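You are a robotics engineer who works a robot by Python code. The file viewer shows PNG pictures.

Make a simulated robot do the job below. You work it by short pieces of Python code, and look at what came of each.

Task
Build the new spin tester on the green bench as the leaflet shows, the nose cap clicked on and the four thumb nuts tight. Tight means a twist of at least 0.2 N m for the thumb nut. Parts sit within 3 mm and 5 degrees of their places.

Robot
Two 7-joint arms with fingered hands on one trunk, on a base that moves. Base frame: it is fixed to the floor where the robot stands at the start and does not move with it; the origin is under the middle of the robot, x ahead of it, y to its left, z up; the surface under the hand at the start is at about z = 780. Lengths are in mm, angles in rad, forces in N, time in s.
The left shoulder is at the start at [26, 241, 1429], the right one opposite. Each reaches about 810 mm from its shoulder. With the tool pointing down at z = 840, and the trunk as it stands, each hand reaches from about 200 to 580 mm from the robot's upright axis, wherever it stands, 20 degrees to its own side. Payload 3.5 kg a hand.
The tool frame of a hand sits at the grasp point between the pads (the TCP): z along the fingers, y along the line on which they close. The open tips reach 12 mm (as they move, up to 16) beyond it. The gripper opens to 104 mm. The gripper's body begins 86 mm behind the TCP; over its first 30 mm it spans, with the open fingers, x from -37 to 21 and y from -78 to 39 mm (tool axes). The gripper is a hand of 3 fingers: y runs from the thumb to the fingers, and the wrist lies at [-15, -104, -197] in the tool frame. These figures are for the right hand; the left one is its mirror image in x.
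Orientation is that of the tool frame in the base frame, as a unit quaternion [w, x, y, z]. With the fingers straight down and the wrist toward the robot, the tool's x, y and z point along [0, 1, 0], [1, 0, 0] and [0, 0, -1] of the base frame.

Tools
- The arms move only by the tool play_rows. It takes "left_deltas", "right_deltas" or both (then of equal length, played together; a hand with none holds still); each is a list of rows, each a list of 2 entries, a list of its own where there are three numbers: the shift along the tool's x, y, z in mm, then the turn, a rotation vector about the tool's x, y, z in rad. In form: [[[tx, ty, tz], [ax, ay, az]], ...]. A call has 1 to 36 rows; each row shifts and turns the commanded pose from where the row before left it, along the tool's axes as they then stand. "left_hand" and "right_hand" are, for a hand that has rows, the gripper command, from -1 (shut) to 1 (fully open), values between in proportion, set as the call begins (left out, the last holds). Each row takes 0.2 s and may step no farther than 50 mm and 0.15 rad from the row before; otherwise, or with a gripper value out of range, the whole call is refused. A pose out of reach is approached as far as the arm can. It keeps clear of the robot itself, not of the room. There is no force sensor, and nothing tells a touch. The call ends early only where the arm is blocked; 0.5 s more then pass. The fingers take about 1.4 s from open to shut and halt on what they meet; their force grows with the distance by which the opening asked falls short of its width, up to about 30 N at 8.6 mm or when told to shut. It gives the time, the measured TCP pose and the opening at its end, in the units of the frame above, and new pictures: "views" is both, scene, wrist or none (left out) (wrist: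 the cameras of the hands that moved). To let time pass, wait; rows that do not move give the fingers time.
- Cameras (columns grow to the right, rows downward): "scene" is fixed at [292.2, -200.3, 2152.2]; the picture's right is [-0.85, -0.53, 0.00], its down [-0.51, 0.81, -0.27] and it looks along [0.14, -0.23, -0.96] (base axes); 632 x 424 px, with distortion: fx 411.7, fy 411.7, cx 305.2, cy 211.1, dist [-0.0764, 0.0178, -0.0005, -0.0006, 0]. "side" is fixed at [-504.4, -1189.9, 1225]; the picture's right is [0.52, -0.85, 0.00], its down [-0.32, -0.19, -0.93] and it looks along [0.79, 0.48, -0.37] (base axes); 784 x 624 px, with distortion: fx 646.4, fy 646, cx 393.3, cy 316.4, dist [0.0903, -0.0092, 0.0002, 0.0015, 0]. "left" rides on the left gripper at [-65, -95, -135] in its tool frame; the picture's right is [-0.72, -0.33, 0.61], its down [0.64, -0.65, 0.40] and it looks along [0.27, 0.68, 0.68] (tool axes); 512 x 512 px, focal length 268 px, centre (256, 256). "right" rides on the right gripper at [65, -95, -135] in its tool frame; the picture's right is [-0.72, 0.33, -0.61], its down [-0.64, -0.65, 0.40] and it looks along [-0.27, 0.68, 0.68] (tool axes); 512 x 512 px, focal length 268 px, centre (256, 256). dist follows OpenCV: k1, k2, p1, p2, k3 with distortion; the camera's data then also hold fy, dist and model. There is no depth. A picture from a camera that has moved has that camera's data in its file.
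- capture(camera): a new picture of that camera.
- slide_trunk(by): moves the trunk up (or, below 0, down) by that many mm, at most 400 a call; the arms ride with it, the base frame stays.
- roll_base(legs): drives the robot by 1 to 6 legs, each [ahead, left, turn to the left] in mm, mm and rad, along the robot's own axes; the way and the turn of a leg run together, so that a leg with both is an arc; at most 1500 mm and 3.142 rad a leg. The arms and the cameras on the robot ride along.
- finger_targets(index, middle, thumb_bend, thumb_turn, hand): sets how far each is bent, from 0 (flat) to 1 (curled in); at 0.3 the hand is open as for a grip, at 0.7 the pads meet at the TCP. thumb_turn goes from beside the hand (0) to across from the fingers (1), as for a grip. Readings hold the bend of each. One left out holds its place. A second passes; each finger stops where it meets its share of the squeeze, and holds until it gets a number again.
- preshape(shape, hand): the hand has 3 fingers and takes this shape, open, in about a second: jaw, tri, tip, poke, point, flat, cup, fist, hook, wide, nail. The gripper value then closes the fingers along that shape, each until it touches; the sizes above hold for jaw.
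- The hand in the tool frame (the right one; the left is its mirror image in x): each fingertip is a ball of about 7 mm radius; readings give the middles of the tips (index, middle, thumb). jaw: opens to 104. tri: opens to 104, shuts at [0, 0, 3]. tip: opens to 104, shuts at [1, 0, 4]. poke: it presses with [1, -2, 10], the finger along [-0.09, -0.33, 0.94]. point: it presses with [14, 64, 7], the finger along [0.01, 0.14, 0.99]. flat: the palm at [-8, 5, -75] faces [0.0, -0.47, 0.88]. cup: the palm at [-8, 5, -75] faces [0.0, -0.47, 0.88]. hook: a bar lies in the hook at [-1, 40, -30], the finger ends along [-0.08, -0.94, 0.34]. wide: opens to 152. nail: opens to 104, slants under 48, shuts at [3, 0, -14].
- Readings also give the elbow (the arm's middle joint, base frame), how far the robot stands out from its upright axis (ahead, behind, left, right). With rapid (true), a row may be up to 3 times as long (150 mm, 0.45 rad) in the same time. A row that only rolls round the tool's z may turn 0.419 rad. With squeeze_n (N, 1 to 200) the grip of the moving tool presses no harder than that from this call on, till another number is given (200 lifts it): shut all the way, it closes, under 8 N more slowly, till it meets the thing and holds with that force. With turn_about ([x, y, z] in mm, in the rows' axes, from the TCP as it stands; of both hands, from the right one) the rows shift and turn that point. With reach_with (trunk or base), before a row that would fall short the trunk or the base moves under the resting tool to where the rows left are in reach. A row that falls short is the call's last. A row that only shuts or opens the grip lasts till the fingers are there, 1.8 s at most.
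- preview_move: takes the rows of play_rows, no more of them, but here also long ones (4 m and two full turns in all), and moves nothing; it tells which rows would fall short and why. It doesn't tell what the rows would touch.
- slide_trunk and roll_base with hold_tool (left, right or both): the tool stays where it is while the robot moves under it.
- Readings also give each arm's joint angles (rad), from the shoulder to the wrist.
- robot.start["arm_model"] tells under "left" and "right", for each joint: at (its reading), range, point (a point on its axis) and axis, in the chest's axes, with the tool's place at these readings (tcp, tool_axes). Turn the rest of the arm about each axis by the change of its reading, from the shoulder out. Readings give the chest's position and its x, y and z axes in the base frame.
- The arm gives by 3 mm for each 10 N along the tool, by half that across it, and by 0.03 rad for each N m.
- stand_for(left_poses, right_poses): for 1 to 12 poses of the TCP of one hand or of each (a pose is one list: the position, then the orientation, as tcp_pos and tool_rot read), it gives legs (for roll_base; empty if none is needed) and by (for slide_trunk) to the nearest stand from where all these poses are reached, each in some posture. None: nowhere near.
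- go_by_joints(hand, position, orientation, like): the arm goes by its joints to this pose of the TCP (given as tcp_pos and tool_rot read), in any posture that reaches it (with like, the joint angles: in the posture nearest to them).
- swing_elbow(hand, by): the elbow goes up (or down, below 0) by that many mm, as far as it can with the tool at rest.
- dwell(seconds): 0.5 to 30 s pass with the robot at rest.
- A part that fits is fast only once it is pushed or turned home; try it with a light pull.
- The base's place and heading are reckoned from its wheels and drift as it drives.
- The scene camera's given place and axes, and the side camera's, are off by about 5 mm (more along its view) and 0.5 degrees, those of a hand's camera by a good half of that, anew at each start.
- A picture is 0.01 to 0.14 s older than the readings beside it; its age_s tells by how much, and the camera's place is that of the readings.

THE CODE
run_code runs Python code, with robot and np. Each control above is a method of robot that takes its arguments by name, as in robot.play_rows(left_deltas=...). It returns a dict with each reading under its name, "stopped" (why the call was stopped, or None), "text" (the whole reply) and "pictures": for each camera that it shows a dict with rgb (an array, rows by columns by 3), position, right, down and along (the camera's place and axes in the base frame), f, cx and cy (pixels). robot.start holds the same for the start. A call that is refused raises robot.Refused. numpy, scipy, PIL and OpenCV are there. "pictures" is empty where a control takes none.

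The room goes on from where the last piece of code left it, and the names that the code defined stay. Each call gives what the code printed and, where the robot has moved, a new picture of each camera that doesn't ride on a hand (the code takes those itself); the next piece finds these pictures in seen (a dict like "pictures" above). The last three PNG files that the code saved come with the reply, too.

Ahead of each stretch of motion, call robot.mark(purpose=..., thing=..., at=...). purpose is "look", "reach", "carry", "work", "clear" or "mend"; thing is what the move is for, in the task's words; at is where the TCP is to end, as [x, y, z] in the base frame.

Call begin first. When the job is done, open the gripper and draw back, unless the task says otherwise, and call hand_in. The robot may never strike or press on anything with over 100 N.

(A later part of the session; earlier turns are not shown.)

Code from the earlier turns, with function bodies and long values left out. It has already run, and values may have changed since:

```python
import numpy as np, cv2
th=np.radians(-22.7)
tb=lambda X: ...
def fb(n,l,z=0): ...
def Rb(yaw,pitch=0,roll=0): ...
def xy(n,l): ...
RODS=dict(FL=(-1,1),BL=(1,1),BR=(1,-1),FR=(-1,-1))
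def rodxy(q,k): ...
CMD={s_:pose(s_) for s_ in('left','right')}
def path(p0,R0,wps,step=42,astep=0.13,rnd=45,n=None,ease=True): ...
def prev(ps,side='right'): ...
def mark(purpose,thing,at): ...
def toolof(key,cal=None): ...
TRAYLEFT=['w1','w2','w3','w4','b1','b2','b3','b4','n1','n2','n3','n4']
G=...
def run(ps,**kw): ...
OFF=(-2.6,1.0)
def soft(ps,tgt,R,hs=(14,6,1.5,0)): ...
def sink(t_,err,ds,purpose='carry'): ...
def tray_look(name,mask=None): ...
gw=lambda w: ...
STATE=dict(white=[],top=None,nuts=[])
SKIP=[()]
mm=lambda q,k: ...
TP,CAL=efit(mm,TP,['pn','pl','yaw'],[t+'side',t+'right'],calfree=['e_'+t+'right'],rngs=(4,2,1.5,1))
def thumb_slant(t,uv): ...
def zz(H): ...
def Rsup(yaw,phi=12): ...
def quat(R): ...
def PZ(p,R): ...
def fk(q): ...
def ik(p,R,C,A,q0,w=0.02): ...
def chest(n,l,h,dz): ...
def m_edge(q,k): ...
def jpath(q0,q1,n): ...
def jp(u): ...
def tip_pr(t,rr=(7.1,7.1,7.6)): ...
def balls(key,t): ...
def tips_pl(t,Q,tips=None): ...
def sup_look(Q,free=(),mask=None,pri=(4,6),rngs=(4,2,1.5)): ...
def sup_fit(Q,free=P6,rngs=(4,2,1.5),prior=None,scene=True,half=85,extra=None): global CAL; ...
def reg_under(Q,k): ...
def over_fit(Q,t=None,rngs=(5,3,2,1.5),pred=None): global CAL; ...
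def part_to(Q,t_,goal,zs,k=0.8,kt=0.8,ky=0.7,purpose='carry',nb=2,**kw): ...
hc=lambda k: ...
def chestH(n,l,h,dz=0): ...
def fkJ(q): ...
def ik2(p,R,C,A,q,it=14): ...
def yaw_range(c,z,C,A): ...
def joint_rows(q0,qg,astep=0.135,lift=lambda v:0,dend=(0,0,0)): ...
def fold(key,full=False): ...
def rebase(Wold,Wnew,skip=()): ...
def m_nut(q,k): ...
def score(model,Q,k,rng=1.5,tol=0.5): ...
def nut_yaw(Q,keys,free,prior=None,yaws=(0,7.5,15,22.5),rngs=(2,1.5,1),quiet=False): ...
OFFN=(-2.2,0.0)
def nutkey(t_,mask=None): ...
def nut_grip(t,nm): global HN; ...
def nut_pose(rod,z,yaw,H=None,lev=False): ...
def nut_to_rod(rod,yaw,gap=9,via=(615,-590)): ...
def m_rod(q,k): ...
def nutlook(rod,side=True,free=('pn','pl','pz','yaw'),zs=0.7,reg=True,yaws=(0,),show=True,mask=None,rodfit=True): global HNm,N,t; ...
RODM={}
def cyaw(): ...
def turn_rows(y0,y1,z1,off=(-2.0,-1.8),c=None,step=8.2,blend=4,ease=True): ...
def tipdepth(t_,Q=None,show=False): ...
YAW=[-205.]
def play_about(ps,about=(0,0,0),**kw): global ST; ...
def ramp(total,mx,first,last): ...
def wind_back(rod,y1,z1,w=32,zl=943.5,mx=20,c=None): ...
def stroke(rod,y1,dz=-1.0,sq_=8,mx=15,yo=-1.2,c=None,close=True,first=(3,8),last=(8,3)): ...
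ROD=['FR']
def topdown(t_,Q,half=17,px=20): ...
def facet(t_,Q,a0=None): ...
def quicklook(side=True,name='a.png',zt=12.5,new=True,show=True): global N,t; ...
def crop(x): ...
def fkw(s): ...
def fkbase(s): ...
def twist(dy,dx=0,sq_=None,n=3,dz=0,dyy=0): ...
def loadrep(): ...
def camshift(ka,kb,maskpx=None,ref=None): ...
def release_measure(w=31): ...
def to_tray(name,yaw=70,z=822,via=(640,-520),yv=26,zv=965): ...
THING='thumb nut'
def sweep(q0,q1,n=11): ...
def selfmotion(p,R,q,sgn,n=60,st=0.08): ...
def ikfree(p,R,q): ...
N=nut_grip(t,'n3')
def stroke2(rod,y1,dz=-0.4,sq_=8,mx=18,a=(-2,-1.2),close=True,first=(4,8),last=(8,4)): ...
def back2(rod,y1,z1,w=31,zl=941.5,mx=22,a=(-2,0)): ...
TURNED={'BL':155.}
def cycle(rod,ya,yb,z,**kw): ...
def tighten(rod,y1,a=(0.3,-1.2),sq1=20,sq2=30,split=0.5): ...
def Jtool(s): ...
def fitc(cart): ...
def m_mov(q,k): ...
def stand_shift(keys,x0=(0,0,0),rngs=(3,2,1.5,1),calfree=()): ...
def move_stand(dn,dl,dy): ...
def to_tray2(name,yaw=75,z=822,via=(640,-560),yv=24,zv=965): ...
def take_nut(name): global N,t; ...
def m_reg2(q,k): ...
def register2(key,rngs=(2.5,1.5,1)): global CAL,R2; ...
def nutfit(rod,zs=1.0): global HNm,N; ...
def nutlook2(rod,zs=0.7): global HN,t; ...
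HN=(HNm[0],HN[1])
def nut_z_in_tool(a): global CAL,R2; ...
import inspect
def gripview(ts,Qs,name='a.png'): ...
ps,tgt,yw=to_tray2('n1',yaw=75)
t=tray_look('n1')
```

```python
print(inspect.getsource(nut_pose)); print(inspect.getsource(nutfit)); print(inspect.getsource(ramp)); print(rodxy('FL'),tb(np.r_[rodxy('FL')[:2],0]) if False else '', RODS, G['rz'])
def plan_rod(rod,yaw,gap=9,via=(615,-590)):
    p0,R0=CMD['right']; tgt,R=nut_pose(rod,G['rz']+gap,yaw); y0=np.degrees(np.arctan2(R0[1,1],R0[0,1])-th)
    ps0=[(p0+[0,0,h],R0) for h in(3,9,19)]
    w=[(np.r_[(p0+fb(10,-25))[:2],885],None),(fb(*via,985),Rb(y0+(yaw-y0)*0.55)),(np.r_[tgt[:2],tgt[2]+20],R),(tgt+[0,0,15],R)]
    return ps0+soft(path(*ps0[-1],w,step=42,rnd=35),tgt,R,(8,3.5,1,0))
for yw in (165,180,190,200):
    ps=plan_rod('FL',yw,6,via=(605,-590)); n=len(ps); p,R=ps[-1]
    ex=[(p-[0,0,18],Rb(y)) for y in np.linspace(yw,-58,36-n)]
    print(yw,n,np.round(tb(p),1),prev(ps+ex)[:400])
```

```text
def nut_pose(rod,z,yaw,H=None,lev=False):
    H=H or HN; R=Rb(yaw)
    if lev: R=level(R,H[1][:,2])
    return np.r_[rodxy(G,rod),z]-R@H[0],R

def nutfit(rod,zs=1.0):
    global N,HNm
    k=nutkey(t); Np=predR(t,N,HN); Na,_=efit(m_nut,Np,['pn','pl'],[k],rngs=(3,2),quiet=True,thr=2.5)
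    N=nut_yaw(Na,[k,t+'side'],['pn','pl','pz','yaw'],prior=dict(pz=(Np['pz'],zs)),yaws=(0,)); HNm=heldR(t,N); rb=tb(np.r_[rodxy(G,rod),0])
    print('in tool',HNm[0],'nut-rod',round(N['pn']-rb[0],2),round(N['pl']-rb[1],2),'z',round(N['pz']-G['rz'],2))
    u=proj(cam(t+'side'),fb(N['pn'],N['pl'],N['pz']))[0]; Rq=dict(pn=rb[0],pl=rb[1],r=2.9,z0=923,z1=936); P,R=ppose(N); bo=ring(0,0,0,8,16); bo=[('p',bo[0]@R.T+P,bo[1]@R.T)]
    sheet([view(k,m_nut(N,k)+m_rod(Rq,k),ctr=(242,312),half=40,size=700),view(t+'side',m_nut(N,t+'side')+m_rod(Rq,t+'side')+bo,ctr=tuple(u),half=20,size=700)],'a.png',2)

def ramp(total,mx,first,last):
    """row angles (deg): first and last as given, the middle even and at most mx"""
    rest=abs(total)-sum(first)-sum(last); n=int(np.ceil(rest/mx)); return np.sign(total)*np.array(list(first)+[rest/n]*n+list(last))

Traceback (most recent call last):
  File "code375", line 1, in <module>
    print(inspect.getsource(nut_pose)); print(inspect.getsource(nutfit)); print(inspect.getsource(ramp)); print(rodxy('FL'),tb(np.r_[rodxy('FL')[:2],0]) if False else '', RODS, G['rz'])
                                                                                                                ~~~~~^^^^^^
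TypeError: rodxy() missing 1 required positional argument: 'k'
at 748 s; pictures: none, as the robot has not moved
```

```python
print(np.round(tb(np.r_[rodxy(G,'FL'),0]),1), G['rz'])
def plan_rod(rod,yaw,gap=9,via=(615,-590)):
    p0,R0=CMD['right']; tgt,R=nut_pose(rod,G['rz']+gap,yaw); y0=np.degrees(np.arctan2(R0[1,1],R0[0,1])-th)
    ps0=[(p0+[0,0,h],R0) for h in(3,9,19)]
    w=[(np.r_[(p0+fb(10,-25))[:2],885],None),(fb(*via,985),Rb(y0+(yaw-y0)*0.55)),(np.r_[tgt[:2],tgt[2]+20],R),(tgt+[0,0,15],R)]
    return ps0+soft(path(*ps0[-1],w,step=42,rnd=35),tgt,R,(8,3.5,1,0))
for yw in (150,165,180,190,200):
    ps=plan_rod('FL',yw,6,via=(605,-590)); n=len(ps); p,R=ps[-1]
    ex=[(p-[0,0,18],Rb(y)) for y in np.linspace(yw,-58,max(3,36-n))]
    print(yw,n,np.round(tb(p),1),prev((ps+ex)[:36])[:500])
```

```text
[ 689.9 -672.6    0. ] 937.768791817701
150 26 [ 687.6 -674.9  955.8] right hand would fall short: row 34, 35, 36 (row 34: joint 1, 5 at its end (1 is at the shoulder); short by 3.0 mm and 0.122 rad; another posture of the arm reaches the last pose; with reach_with the robot looks for a place from which the rows are in reach)
right fingertips at the last pose, as now bent (base frame): [[383.0, -904.0, 931.0], [367.0, -909.0, 931.0], [374.0, -872.0, 932.0]]
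165 27 [ 688.2 -675.4  955.8] right hand would fall short: row 35, 36 (row 35: joint 5 at its end (1 is at the shoulder); short by 0.0 mm and 0.524 rad; another posture of the arm reaches the last pose; with reach_with the robot looks for a place from which the rows are in reach)
right fingertips at the last pose, as now bent (base frame): [[384.0, -905.0, 931.0], [367.0, -909.0, 931.0], [374.0, -873.0, 932.0]]
180 28 [ 689.  -675.7  955.8] right hand would fall short: row 35, 36 (row 35: joint 5 at its end (1 is at the shoulder); short by 0.0 mm and 0.419 rad; another posture of the arm reaches the last pose; with reach_with the robot looks for a place from which the rows are in reach)
right fingertips at the last pose, as now bent (base frame): [[384.0, -906.0, 931.0], [368.0, -910.0, 931.0], [374.0, -874.0, 932.0]]
190 29 [ 689.6 -675.8  955.8] right hand would fall short: row 35, 36 (row 35: joint 5 at its end (1 is at the shoulder); short by 1.0 mm and 0.279 rad; another posture of the arm reaches the last pose; with reach_with the robot looks for a place from which the rows are in reach)
right fingertips at the last pose, as now bent (base frame): [[385.0, -906.0, 930.0], [369.0, -910.0, 930.0], [375.0, -874.0, 931.0]]
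200 29 [ 690.2 -675.8  955.8] right hand would fall short: row 35, 36 (row 35: joint 5 at its end (1 is at the shoulder); short by 1.0 mm and 0.279 rad; another posture of the arm reaches the last pose; with reach_with the robot looks for a place from which the rows are in reach)
right fingertips at the last pose, as now bent (base frame): [[385.0, -906.0, 931.0], [368.0, -911.0, 931.0], [375.0, -874.0, 932.0]]
at 748 s; pictures: scene, side
```

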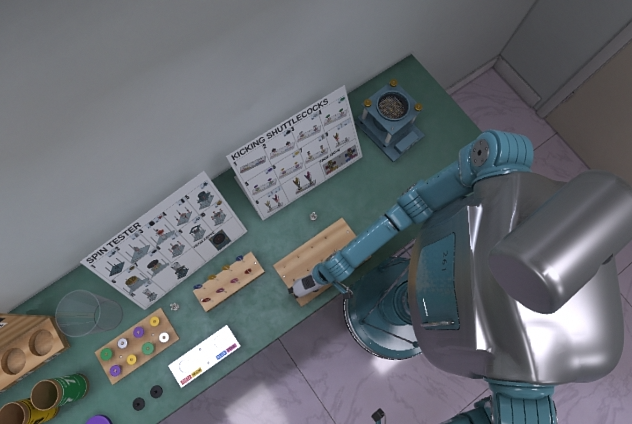

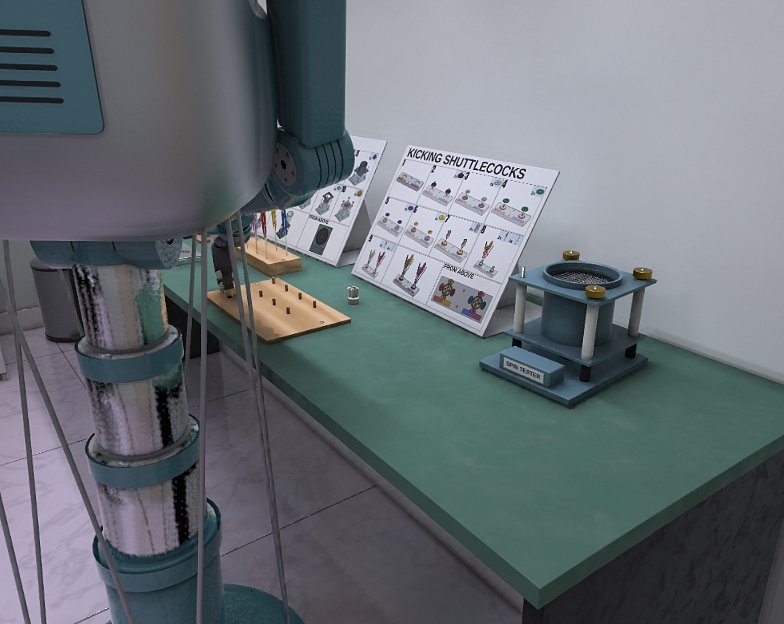

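```python
ROD[0]='FL'; nut_to_rod('FL',195,gap=6,via=(605,-590)); YAW[0]=195
nutlook2('FL')
```

```text
29 lowest near stand 955.8488664223554
right t=753.8 at [ 691.27 -677.95  953.1 ] yaw 194.4 meas-cmd [ 1.39 -2.11 -2.75] rot [  0.     0.   -10.04] w=18.1 q=[0.108, 1.524, -0.887, 1.48, 1.936, -1.342, -2.749] chest z 1386.7 stopped=None
tdn=0.08(0.16)  tdl=0.29(0.19)  tdy=-0.12(0.19)  dw=-0.50(0.12)  dr=0.45(0.06)
    272right 140/304 med 0.21;
e [-1.36  2.7   1.35  0.78  1.63  0.03] tcp [ 690.75 -676.09  955.54]
pn=691.22(0.18)  pl=-673.16(0.10)  pz=943.05(0.20)  yaw=117.56(2.27)
    u272right 54/82 med 0.16;    272side 36/40 med 0.41;
in tool [-2.75 -1.21 12.49] nut-rod 1.37 -0.58 z 5.28
at 754 s; pictures: scene, side, a.png
```

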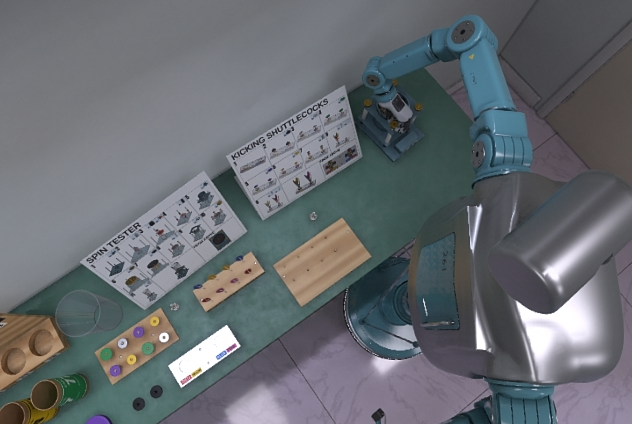

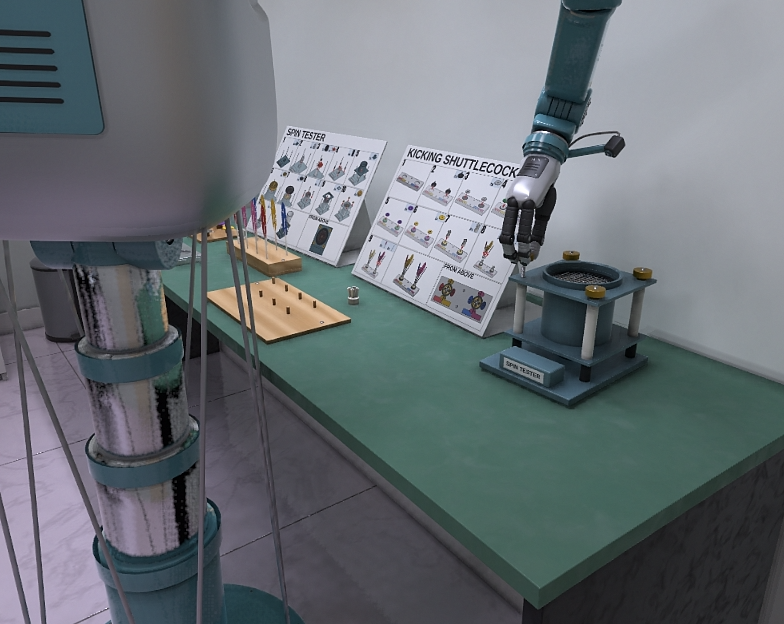

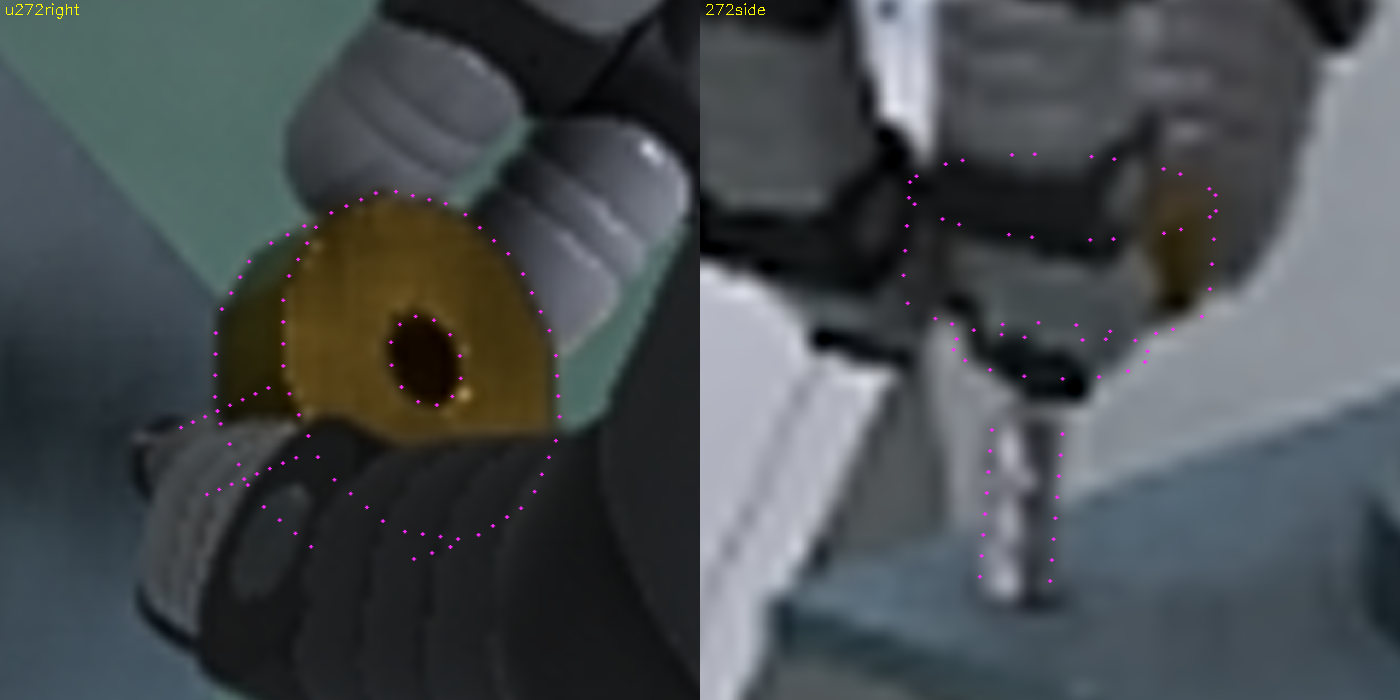

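```python
sink(t,(-1.5,0.7),(2.2,3.3)); nutlook2('FL',zs=0.3)
```

```text
right t=754.5 at [ 691.26 -678.17  949.6 ] yaw 194.4 meas-cmd [ 2.01 -2.78 -2.64] rot [ 2.9   0.61 -8.27] w=18.1 q=[0.108, 1.517, -0.888, 1.478, 1.93, -1.339, -2.745] chest z 1386.7 stopped=None
tdn=0.01(0.23)  tdl=0.16(0.23)  tdy=-0.14(0.23)  dw=-0.57(0.11)  dr=0.49(0.05)
    273right 132/304 med 0.19;
e [-1.25  1.43  0.24 -0.02  1.69 -0.22] tcp [ 689.68 -675.27  952.61]
pn=690.30(0.16)  pl=-672.39(0.10)  pz=940.29(0.17)  yaw=118.45(2.19)
    u273right 54/82 med 0.13;    273side 31/40 med 0.32;
in tool [-2.65 -1.32 12.31] nut-rod 0.45 0.19 z 2.52
at 755 s; pictures: scene, side, a.png
```

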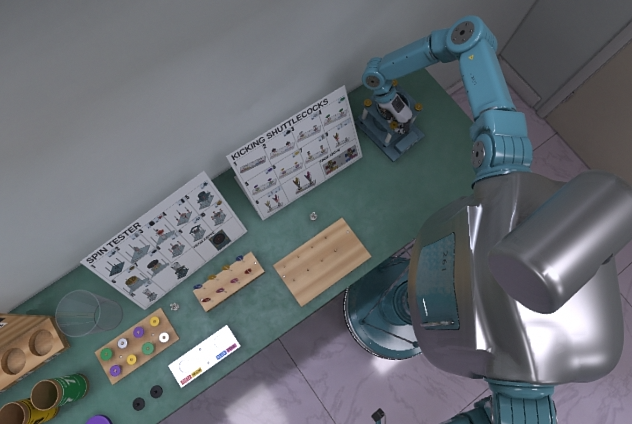

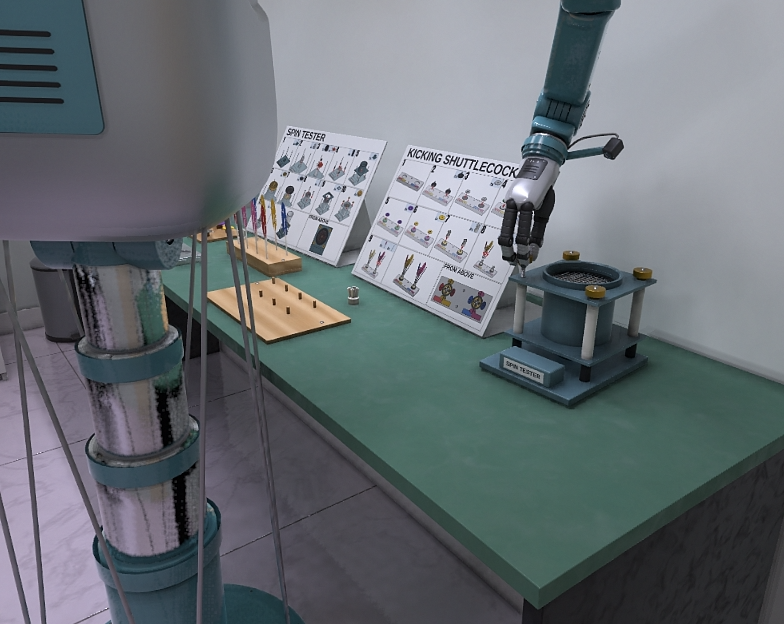

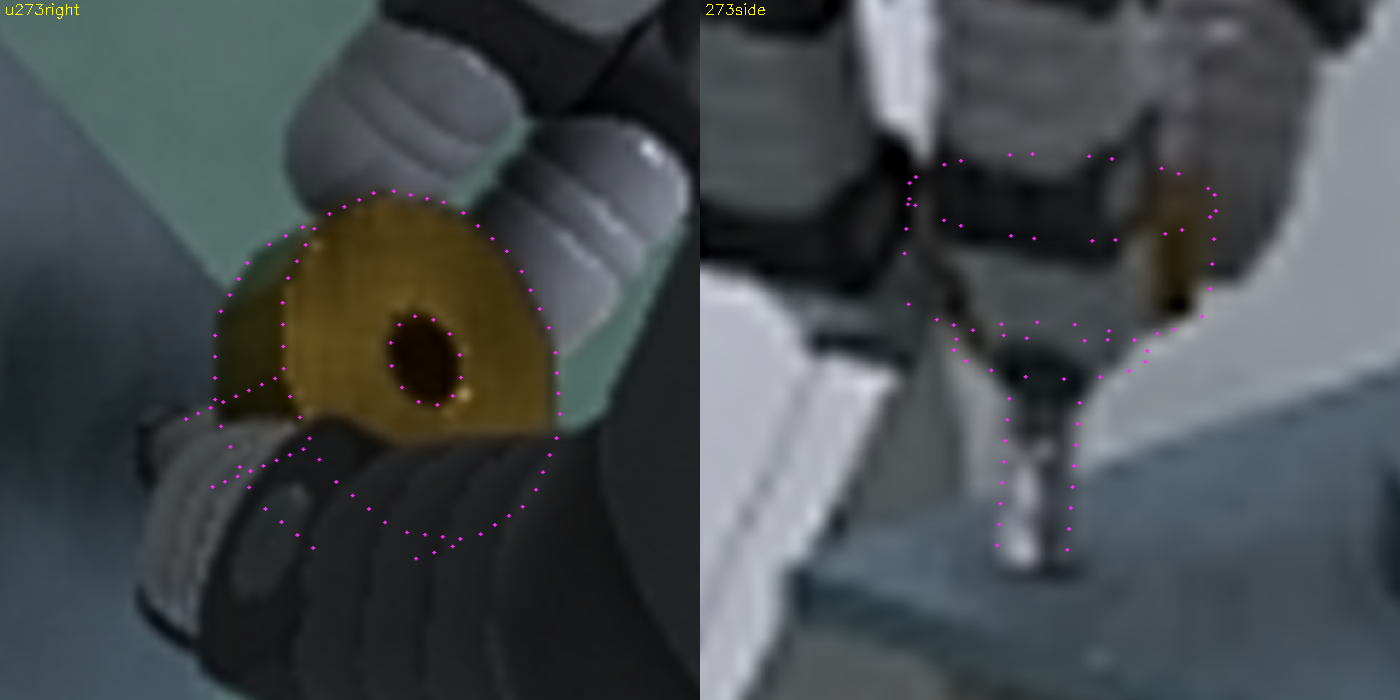

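```python
sink(t,(-0.5,-0.2),(2,4.2,6.3)); nutlook2('FL',zs=0.4)
```

```text
right t=755.4 at [ 690.54 -677.5   944.2 ] yaw 194.4 meas-cmd [ 1.36 -2.03 -2.11] rot [ 2.09  1.53 -7.85] w=18.1 q=[0.108, 1.494, -0.888, 1.457, 1.916, -1.34, -2.749] chest z 1386.7 stopped=None
tdn=0.02(0.25)  tdl=0.39(0.24)  tdy=-0.23(0.24)  dw=-0.42(0.11)  dr=0.56(0.06)
    274right 134/304 med 0.19;
e [-0.88  2.76 -1.14 -0.25 -0.39 -0.84] tcp [ 689.93 -675.13  946.34]
pn=690.13(0.18)  pl=-672.04(0.10)  pz=933.59(0.19)  yaw=117.15(2.38)
    u274right 54/82 med 0.19;    274side 35/40 med 0.42;
in tool [-2.96 -1.   12.74] nut-rod 0.28 0.53 z -4.18
at 756 s; pictures: scene, side, a.png
```

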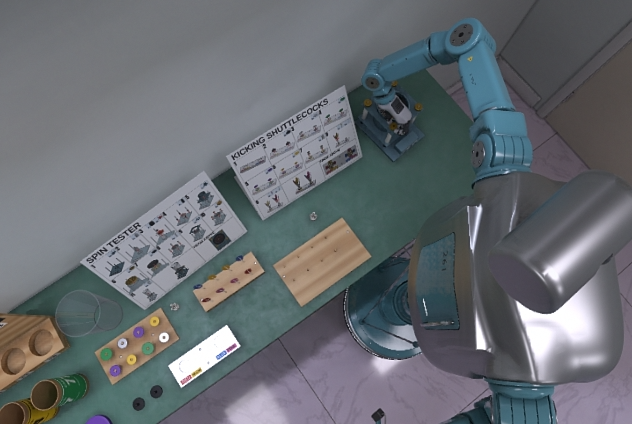

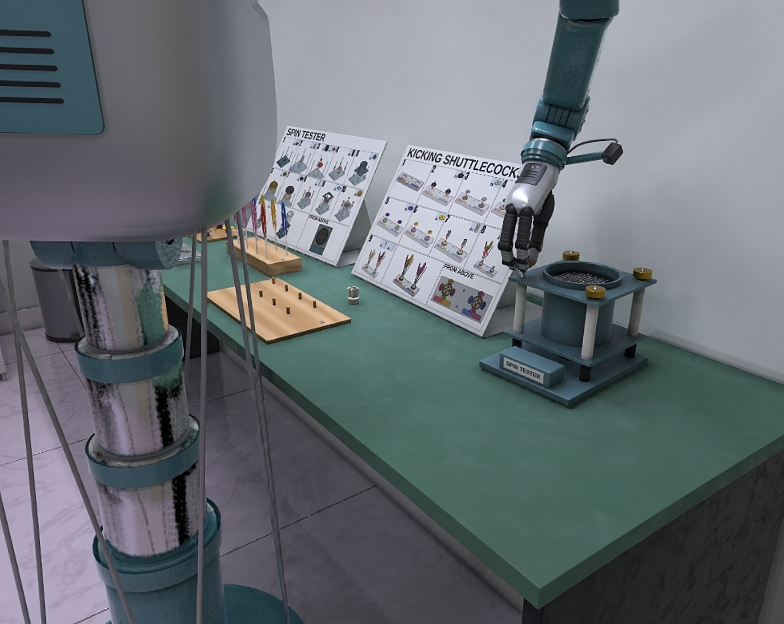

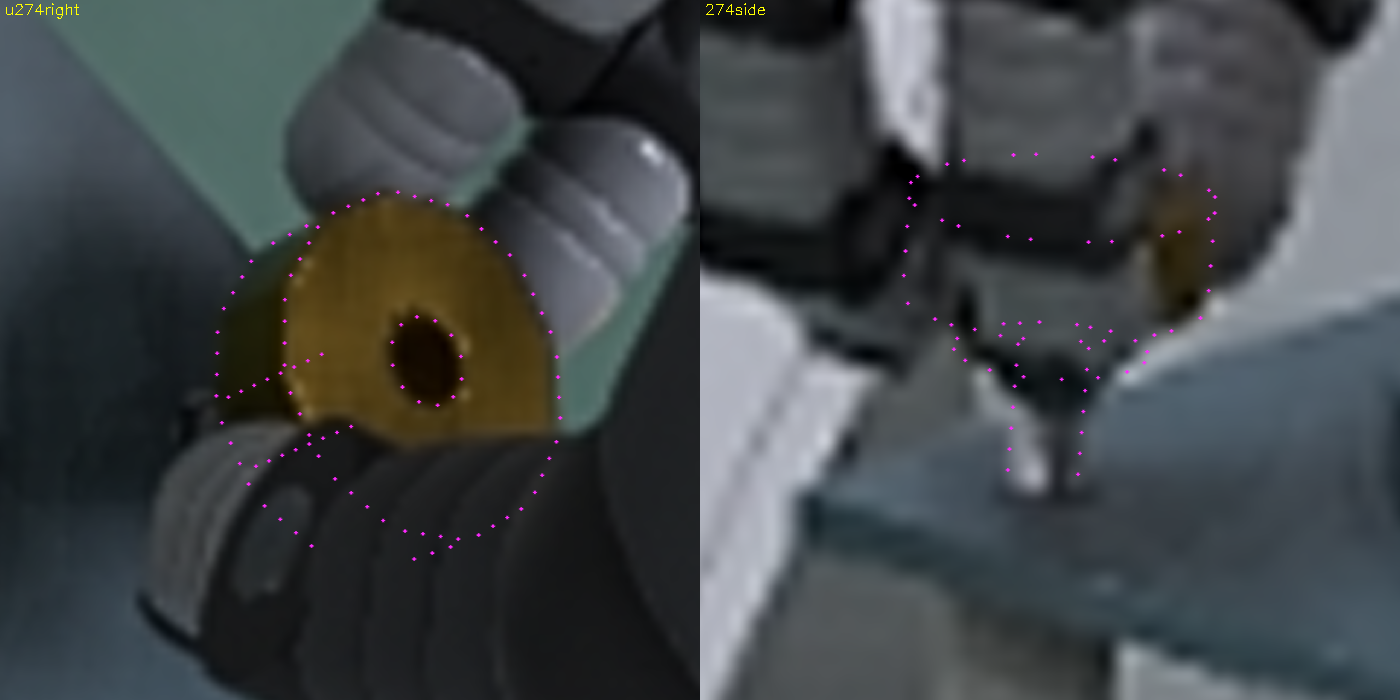

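```python
sink(t,(-0.15,-0.3),(3,6.5,9.3)); nutlook2('FL',zs=0.7)
```

```text
right t=756.6 at [ 691.21 -678.84  934.  ] yaw 194.4 meas-cmd [ 1.43 -3.41 -3.04] rot [ 2.77 -0.56 -7.78] w=18.1 q=[0.108, 1.466, -0.888, 1.428, 1.902, -1.34, -2.758] chest z 1386.8 stopped=None
tdn=0.06(0.27)  tdl=0.26(0.24)  tdy=-0.14(0.24)  dw=-0.43(0.11)  dr=0.51(0.06)
    275right 133/304 med 0.20;
e [-1.53  2.72 -1.28 -1.57 -0.96  0.19] tcp [ 690.12 -675.99  937.44]
pn=689.24(0.20)  pl=-672.53(0.12)  pz=924.10(0.21)  yaw=118.11(2.98)
    u275right 50/82 med 0.33;    275side 36/40 med 0.52;
in tool [-3.6  -0.06 13.34] nut-rod -0.61 0.05 z -13.67
at 757 s; pictures: scene, side, a.png
```

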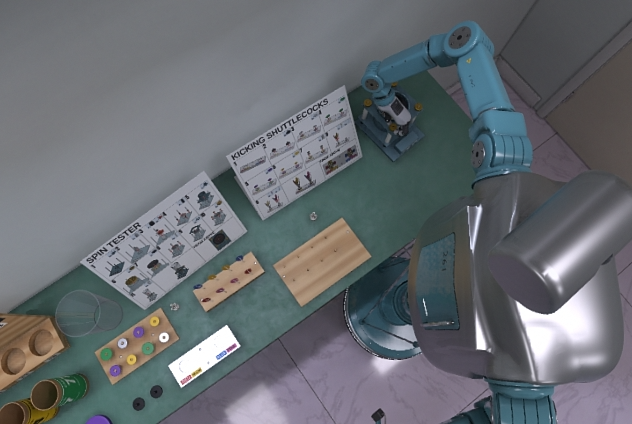

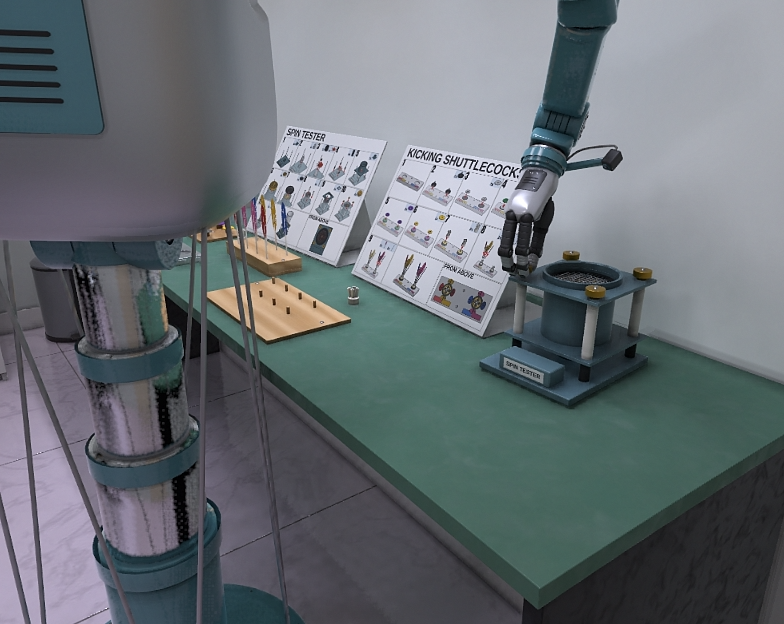

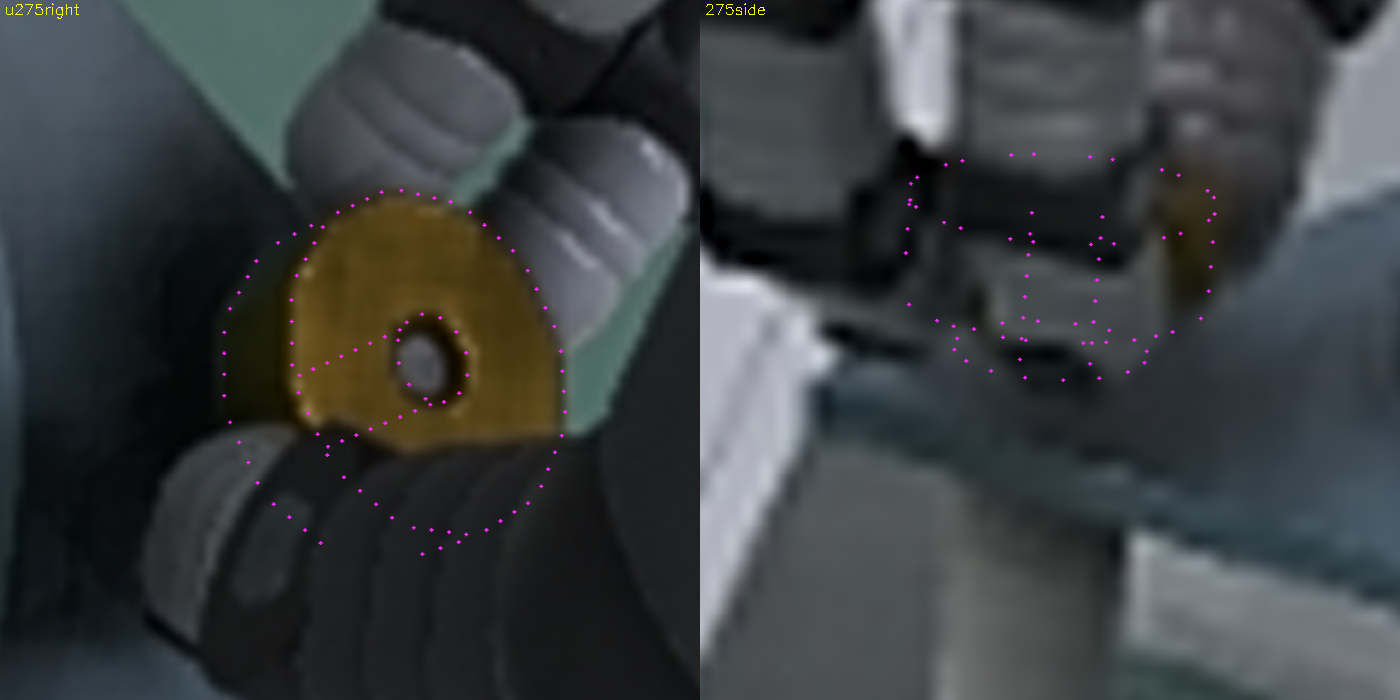

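```python
RODM['FL']=(689.9,-672.4); TURNED['FL']=0
print(np.round(tb(CMD['right'][0]),1))
for y1 in (10,0,-10,-25,-45):
    ps=turn_rows(195,y1,936.0,off=(-2.8,-1.0),c=RODM['FL']); print(y1,len(ps),prev(ps).split('\n')[0][:250])
```

```text
[ 689.8 -675.4  937. ]
10 24 every row is in reach
0 25 every row is in reach
-10 27 every row is in reach
-25 29 every row is in reach
-45 31 every row is in reach
at 757 s; pictures: scene, side
```

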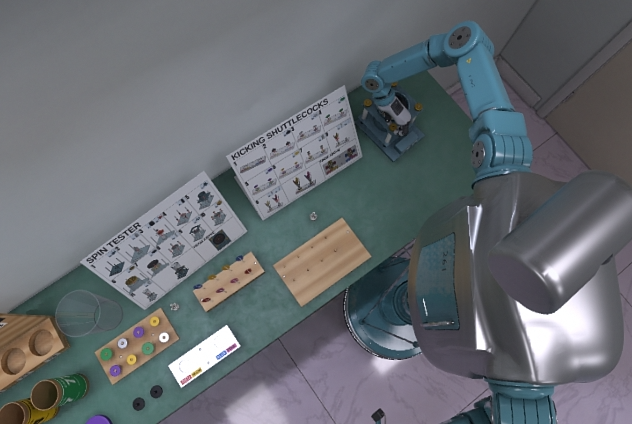

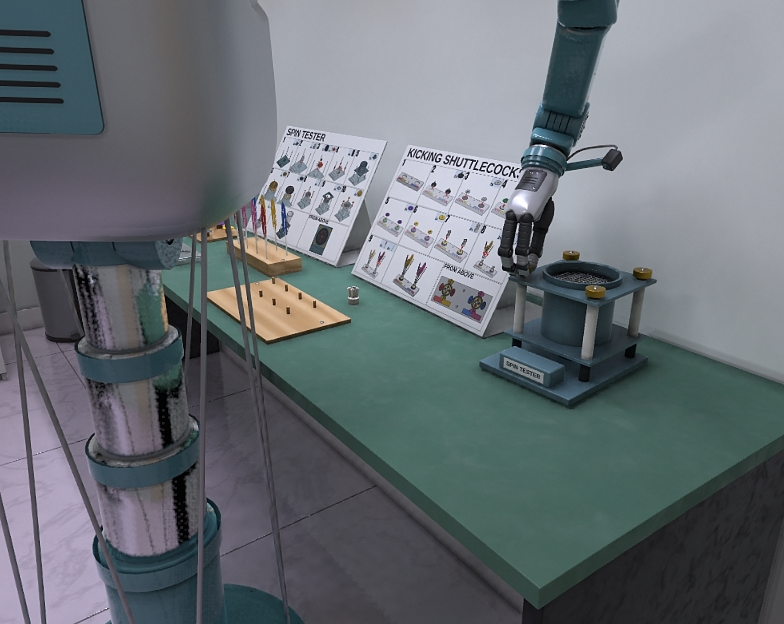

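```python
ps=turn_rows(195,-25,936.0,off=(-2.8,-1.0),c=RODM['FL'])
mark('work',THING,ps[-1][0]); run(ps,squeeze_n=8); YAW[0]=-25; TURNED['FL']+=220; loadrep()
Q=quicklook(zt=11.5); print(np.round(tb(toolof(t+'right')[0]),1)); print(stand_shift([t+'side']))
```

```text
right t=764.3 at [ 694.2  -671.74  935.6 ] yaw -25.4 meas-cmd [ 2.21 -1.45 -0.4 ] rot [ 1.44  1.39 -6.22] w=18.0 q=[-0.56, 0.07, 0.709, 2.135, -0.049, -1.244, 0.852] chest z 1386.8 stopped=None
764.3 fk-cmd (tool) [-1.2  2.8  1.1] [2. 3. 6.] tcp-cmd [-0.4  2.6  0.4] [2. 1. 6.] [[6.3, 13.0, 4.3], [-11.1, 14.9, 4.5], [0.1, -19.2, 2.5]] [0.65, 0.64, 0.62, 1.0]
276 tip over nut -0.35 0.28 facet (np.float64(20.5), np.float64(1.0), np.float64(1.29), np.int64(146)) in hand 15.5 hand yaw -25.0 nut in tool [-2.71 -2.13 11.5 ]
[ 691.5 -670.7  938.1]
dn=0.00(0.18)  dl=0.70(0.15)  dy=0.19(0.11)
    276side 306/328 med 0.25;
{'dn': np.float64(0.0011349861433815889), 'dl': np.float64(0.7029943048733771), 'dy': np.float64(0.19005058777521766)}
at 764 s; pictures: scene, side, a.png
```

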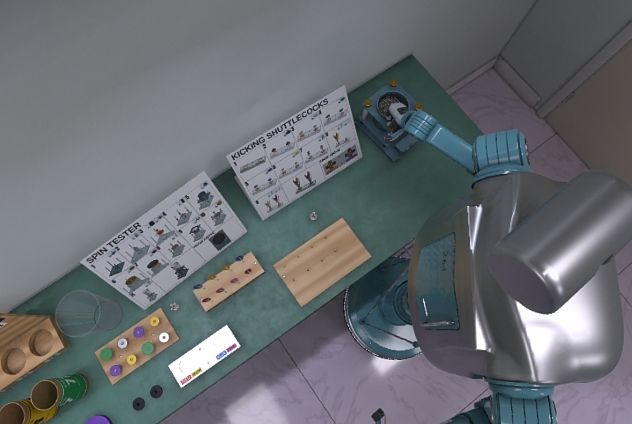

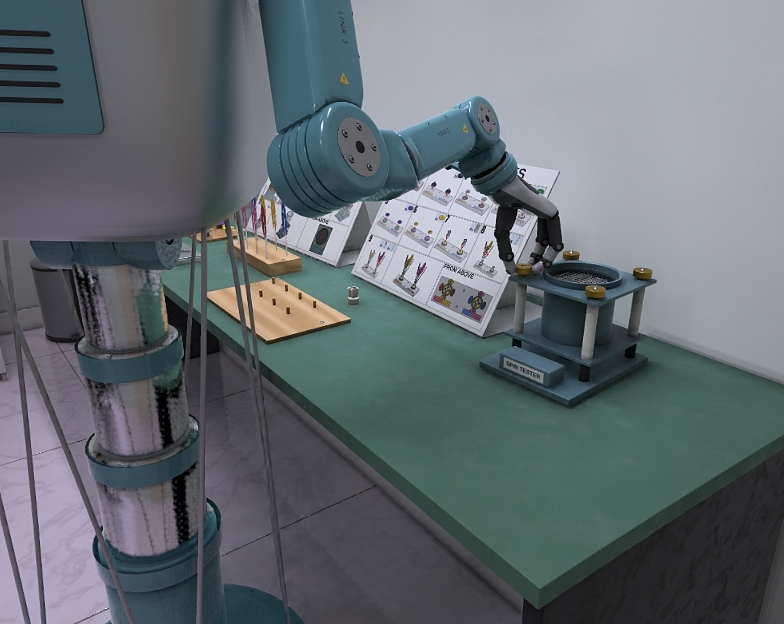

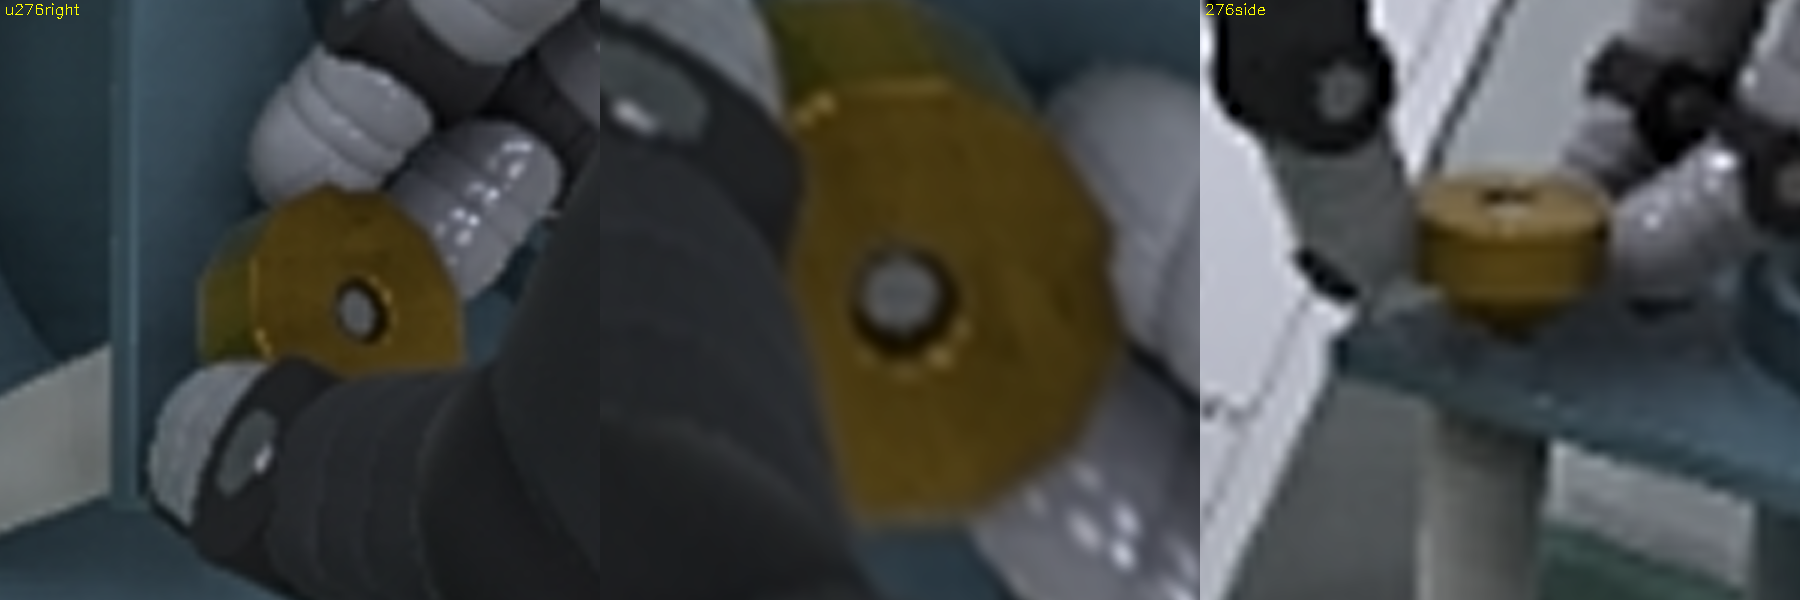

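```python
ok=back2('FL',195,937.6,zl=943); 
Q=quicklook(zt=12.6,show=False); print(np.round(tb(toolof(t+'right')[0]),1)); tA,QA=t,Q
p0,R0=CMD['right']; a=np.array([-2,-1.2,0])
for mx in (18,15,12):
    d=ramp(-220,mx,(4,8),(8,4)); ys=195+np.cumsum(d); A1=np.r_[xy(*RODM['FL']),937.2]
    print(mx,prev([(A1-Rb(y)@a,Rb(y)) for y in ys]).split('\n')[0][:200])
```

```text
right t=768.7 at [ 692.24 -678.19  934.9 ] yaw 194.5 meas-cmd [ 1.82 -3.86 -2.7 ] rot [ 3.56  2.71 -8.53] w=31.4 q=[-0.408, 1.18, 0.002, 1.415, 1.541, -1.669, -2.719] chest z 1387.8 stopped=None
277 tip over nut -0.6 0.64 facet (np.float64(18.5), np.float64(0.72), np.float64(1.13), np.int64(160)) in hand 3.7 hand yaw 194.8 nut in tool [-2.   -0.49 12.6 ]
[ 688.4 -675.6  938.9]
18 every row is in reach
15 every row is in reach
12 every row is in reach
at 769 s; pictures: scene, side
```

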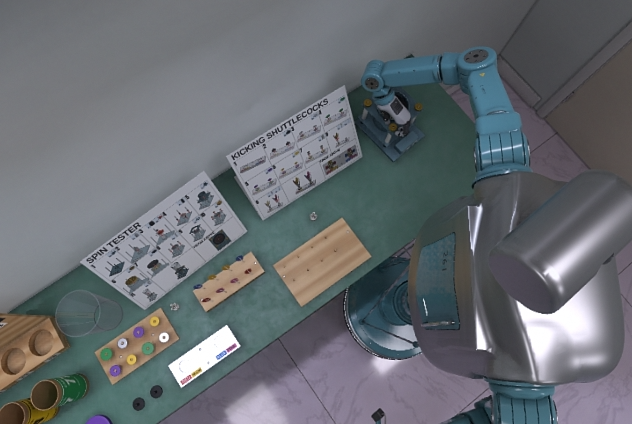

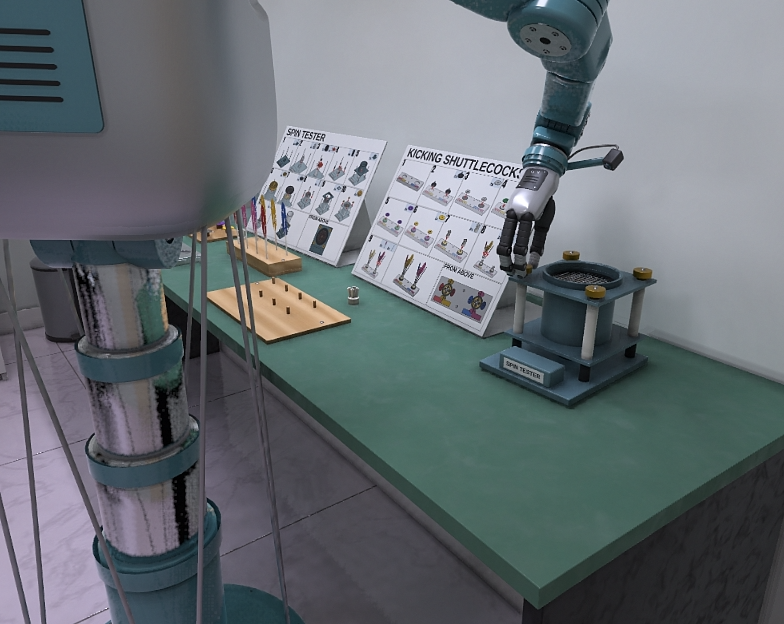

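```python
ok=stroke2('FL',-25,dz=-0.6); TURNED['FL']+=220
Q=quicklook(zt=12.6,show=False)
if ok: ok=cycle('FL',195,-25,937.1,dz=-0.6)
print(ok,TURNED); Q=quicklook(zt=12.6); print(stand_shift([t+'side']))
```

```text
right t=772.9 at [ 692.73 -672.35  934.8 ] yaw -25.4 meas-cmd [ 0.89 -1.26 -2.2 ] rot [ 2.77 -2.88 -6.22] w=19.0 q=[-0.593, 0.103, 0.681, 2.14, -0.047, -1.244, 0.909] chest z 1386.5 stopped=None
    [[6.5, 13.7, 4.2], [-10.9, 14.9, 4.0], [-0.6, -18.7, 2.3]]
278 tip over nut 0.1 0.31 facet (np.float64(9.5), np.float64(0.96), np.float64(1.36), np.int64(136)) in hand 4.6 hand yaw -25.1 nut in tool [-2.31 -1.89 12.6 ]
right t=777.3 at [ 691.32 -677.28  936.2 ] yaw 194.7 meas-cmd [ 0.9  -2.95 -0.9 ] rot [-0.95  7.15 -5.71] w=30.8 q=[-0.414, 1.182, 0.009, 1.424, 1.539, -1.677, -2.716] chest z 1386.4 stopped=None
right t=781.8 at [ 692.6  -672.84  935.3 ] yaw -26.1 meas-cmd [ 0.77 -1.75 -1.2 ] rot [  1.39  -1.44 -18.86] w=17.6 q=[-0.592, 0.105, 0.679, 2.138, -0.054, -1.251, 0.918] chest z 1386.8 stopped=None
    [[6.4, 14.9, 4.0], [-11.7, 14.7, 4.1], [-0.7, -18.9, 3.4]]
True {'BL': 1719.0, 'BR': 1715, 'FL': 660}
279 tip over nut 0.35 0.23 facet (np.float64(7.5), np.float64(0.94), np.float64(1.41), np.int64(120)) in hand 3.1 hand yaw -25.6 nut in tool [-0.91 -2.4  12.59]
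dn=-0.03(0.18)  dl=0.67(0.15)  dy=0.19(0.11)
    279side 302/328 med 0.24;
{'dn': np.float64(-0.031350429316951756), 'dl': np.float64(0.6714903907699414), 'dy': np.float64(0.1933407253452184)}
at 782 s; pictures: scene, side, a.png
```

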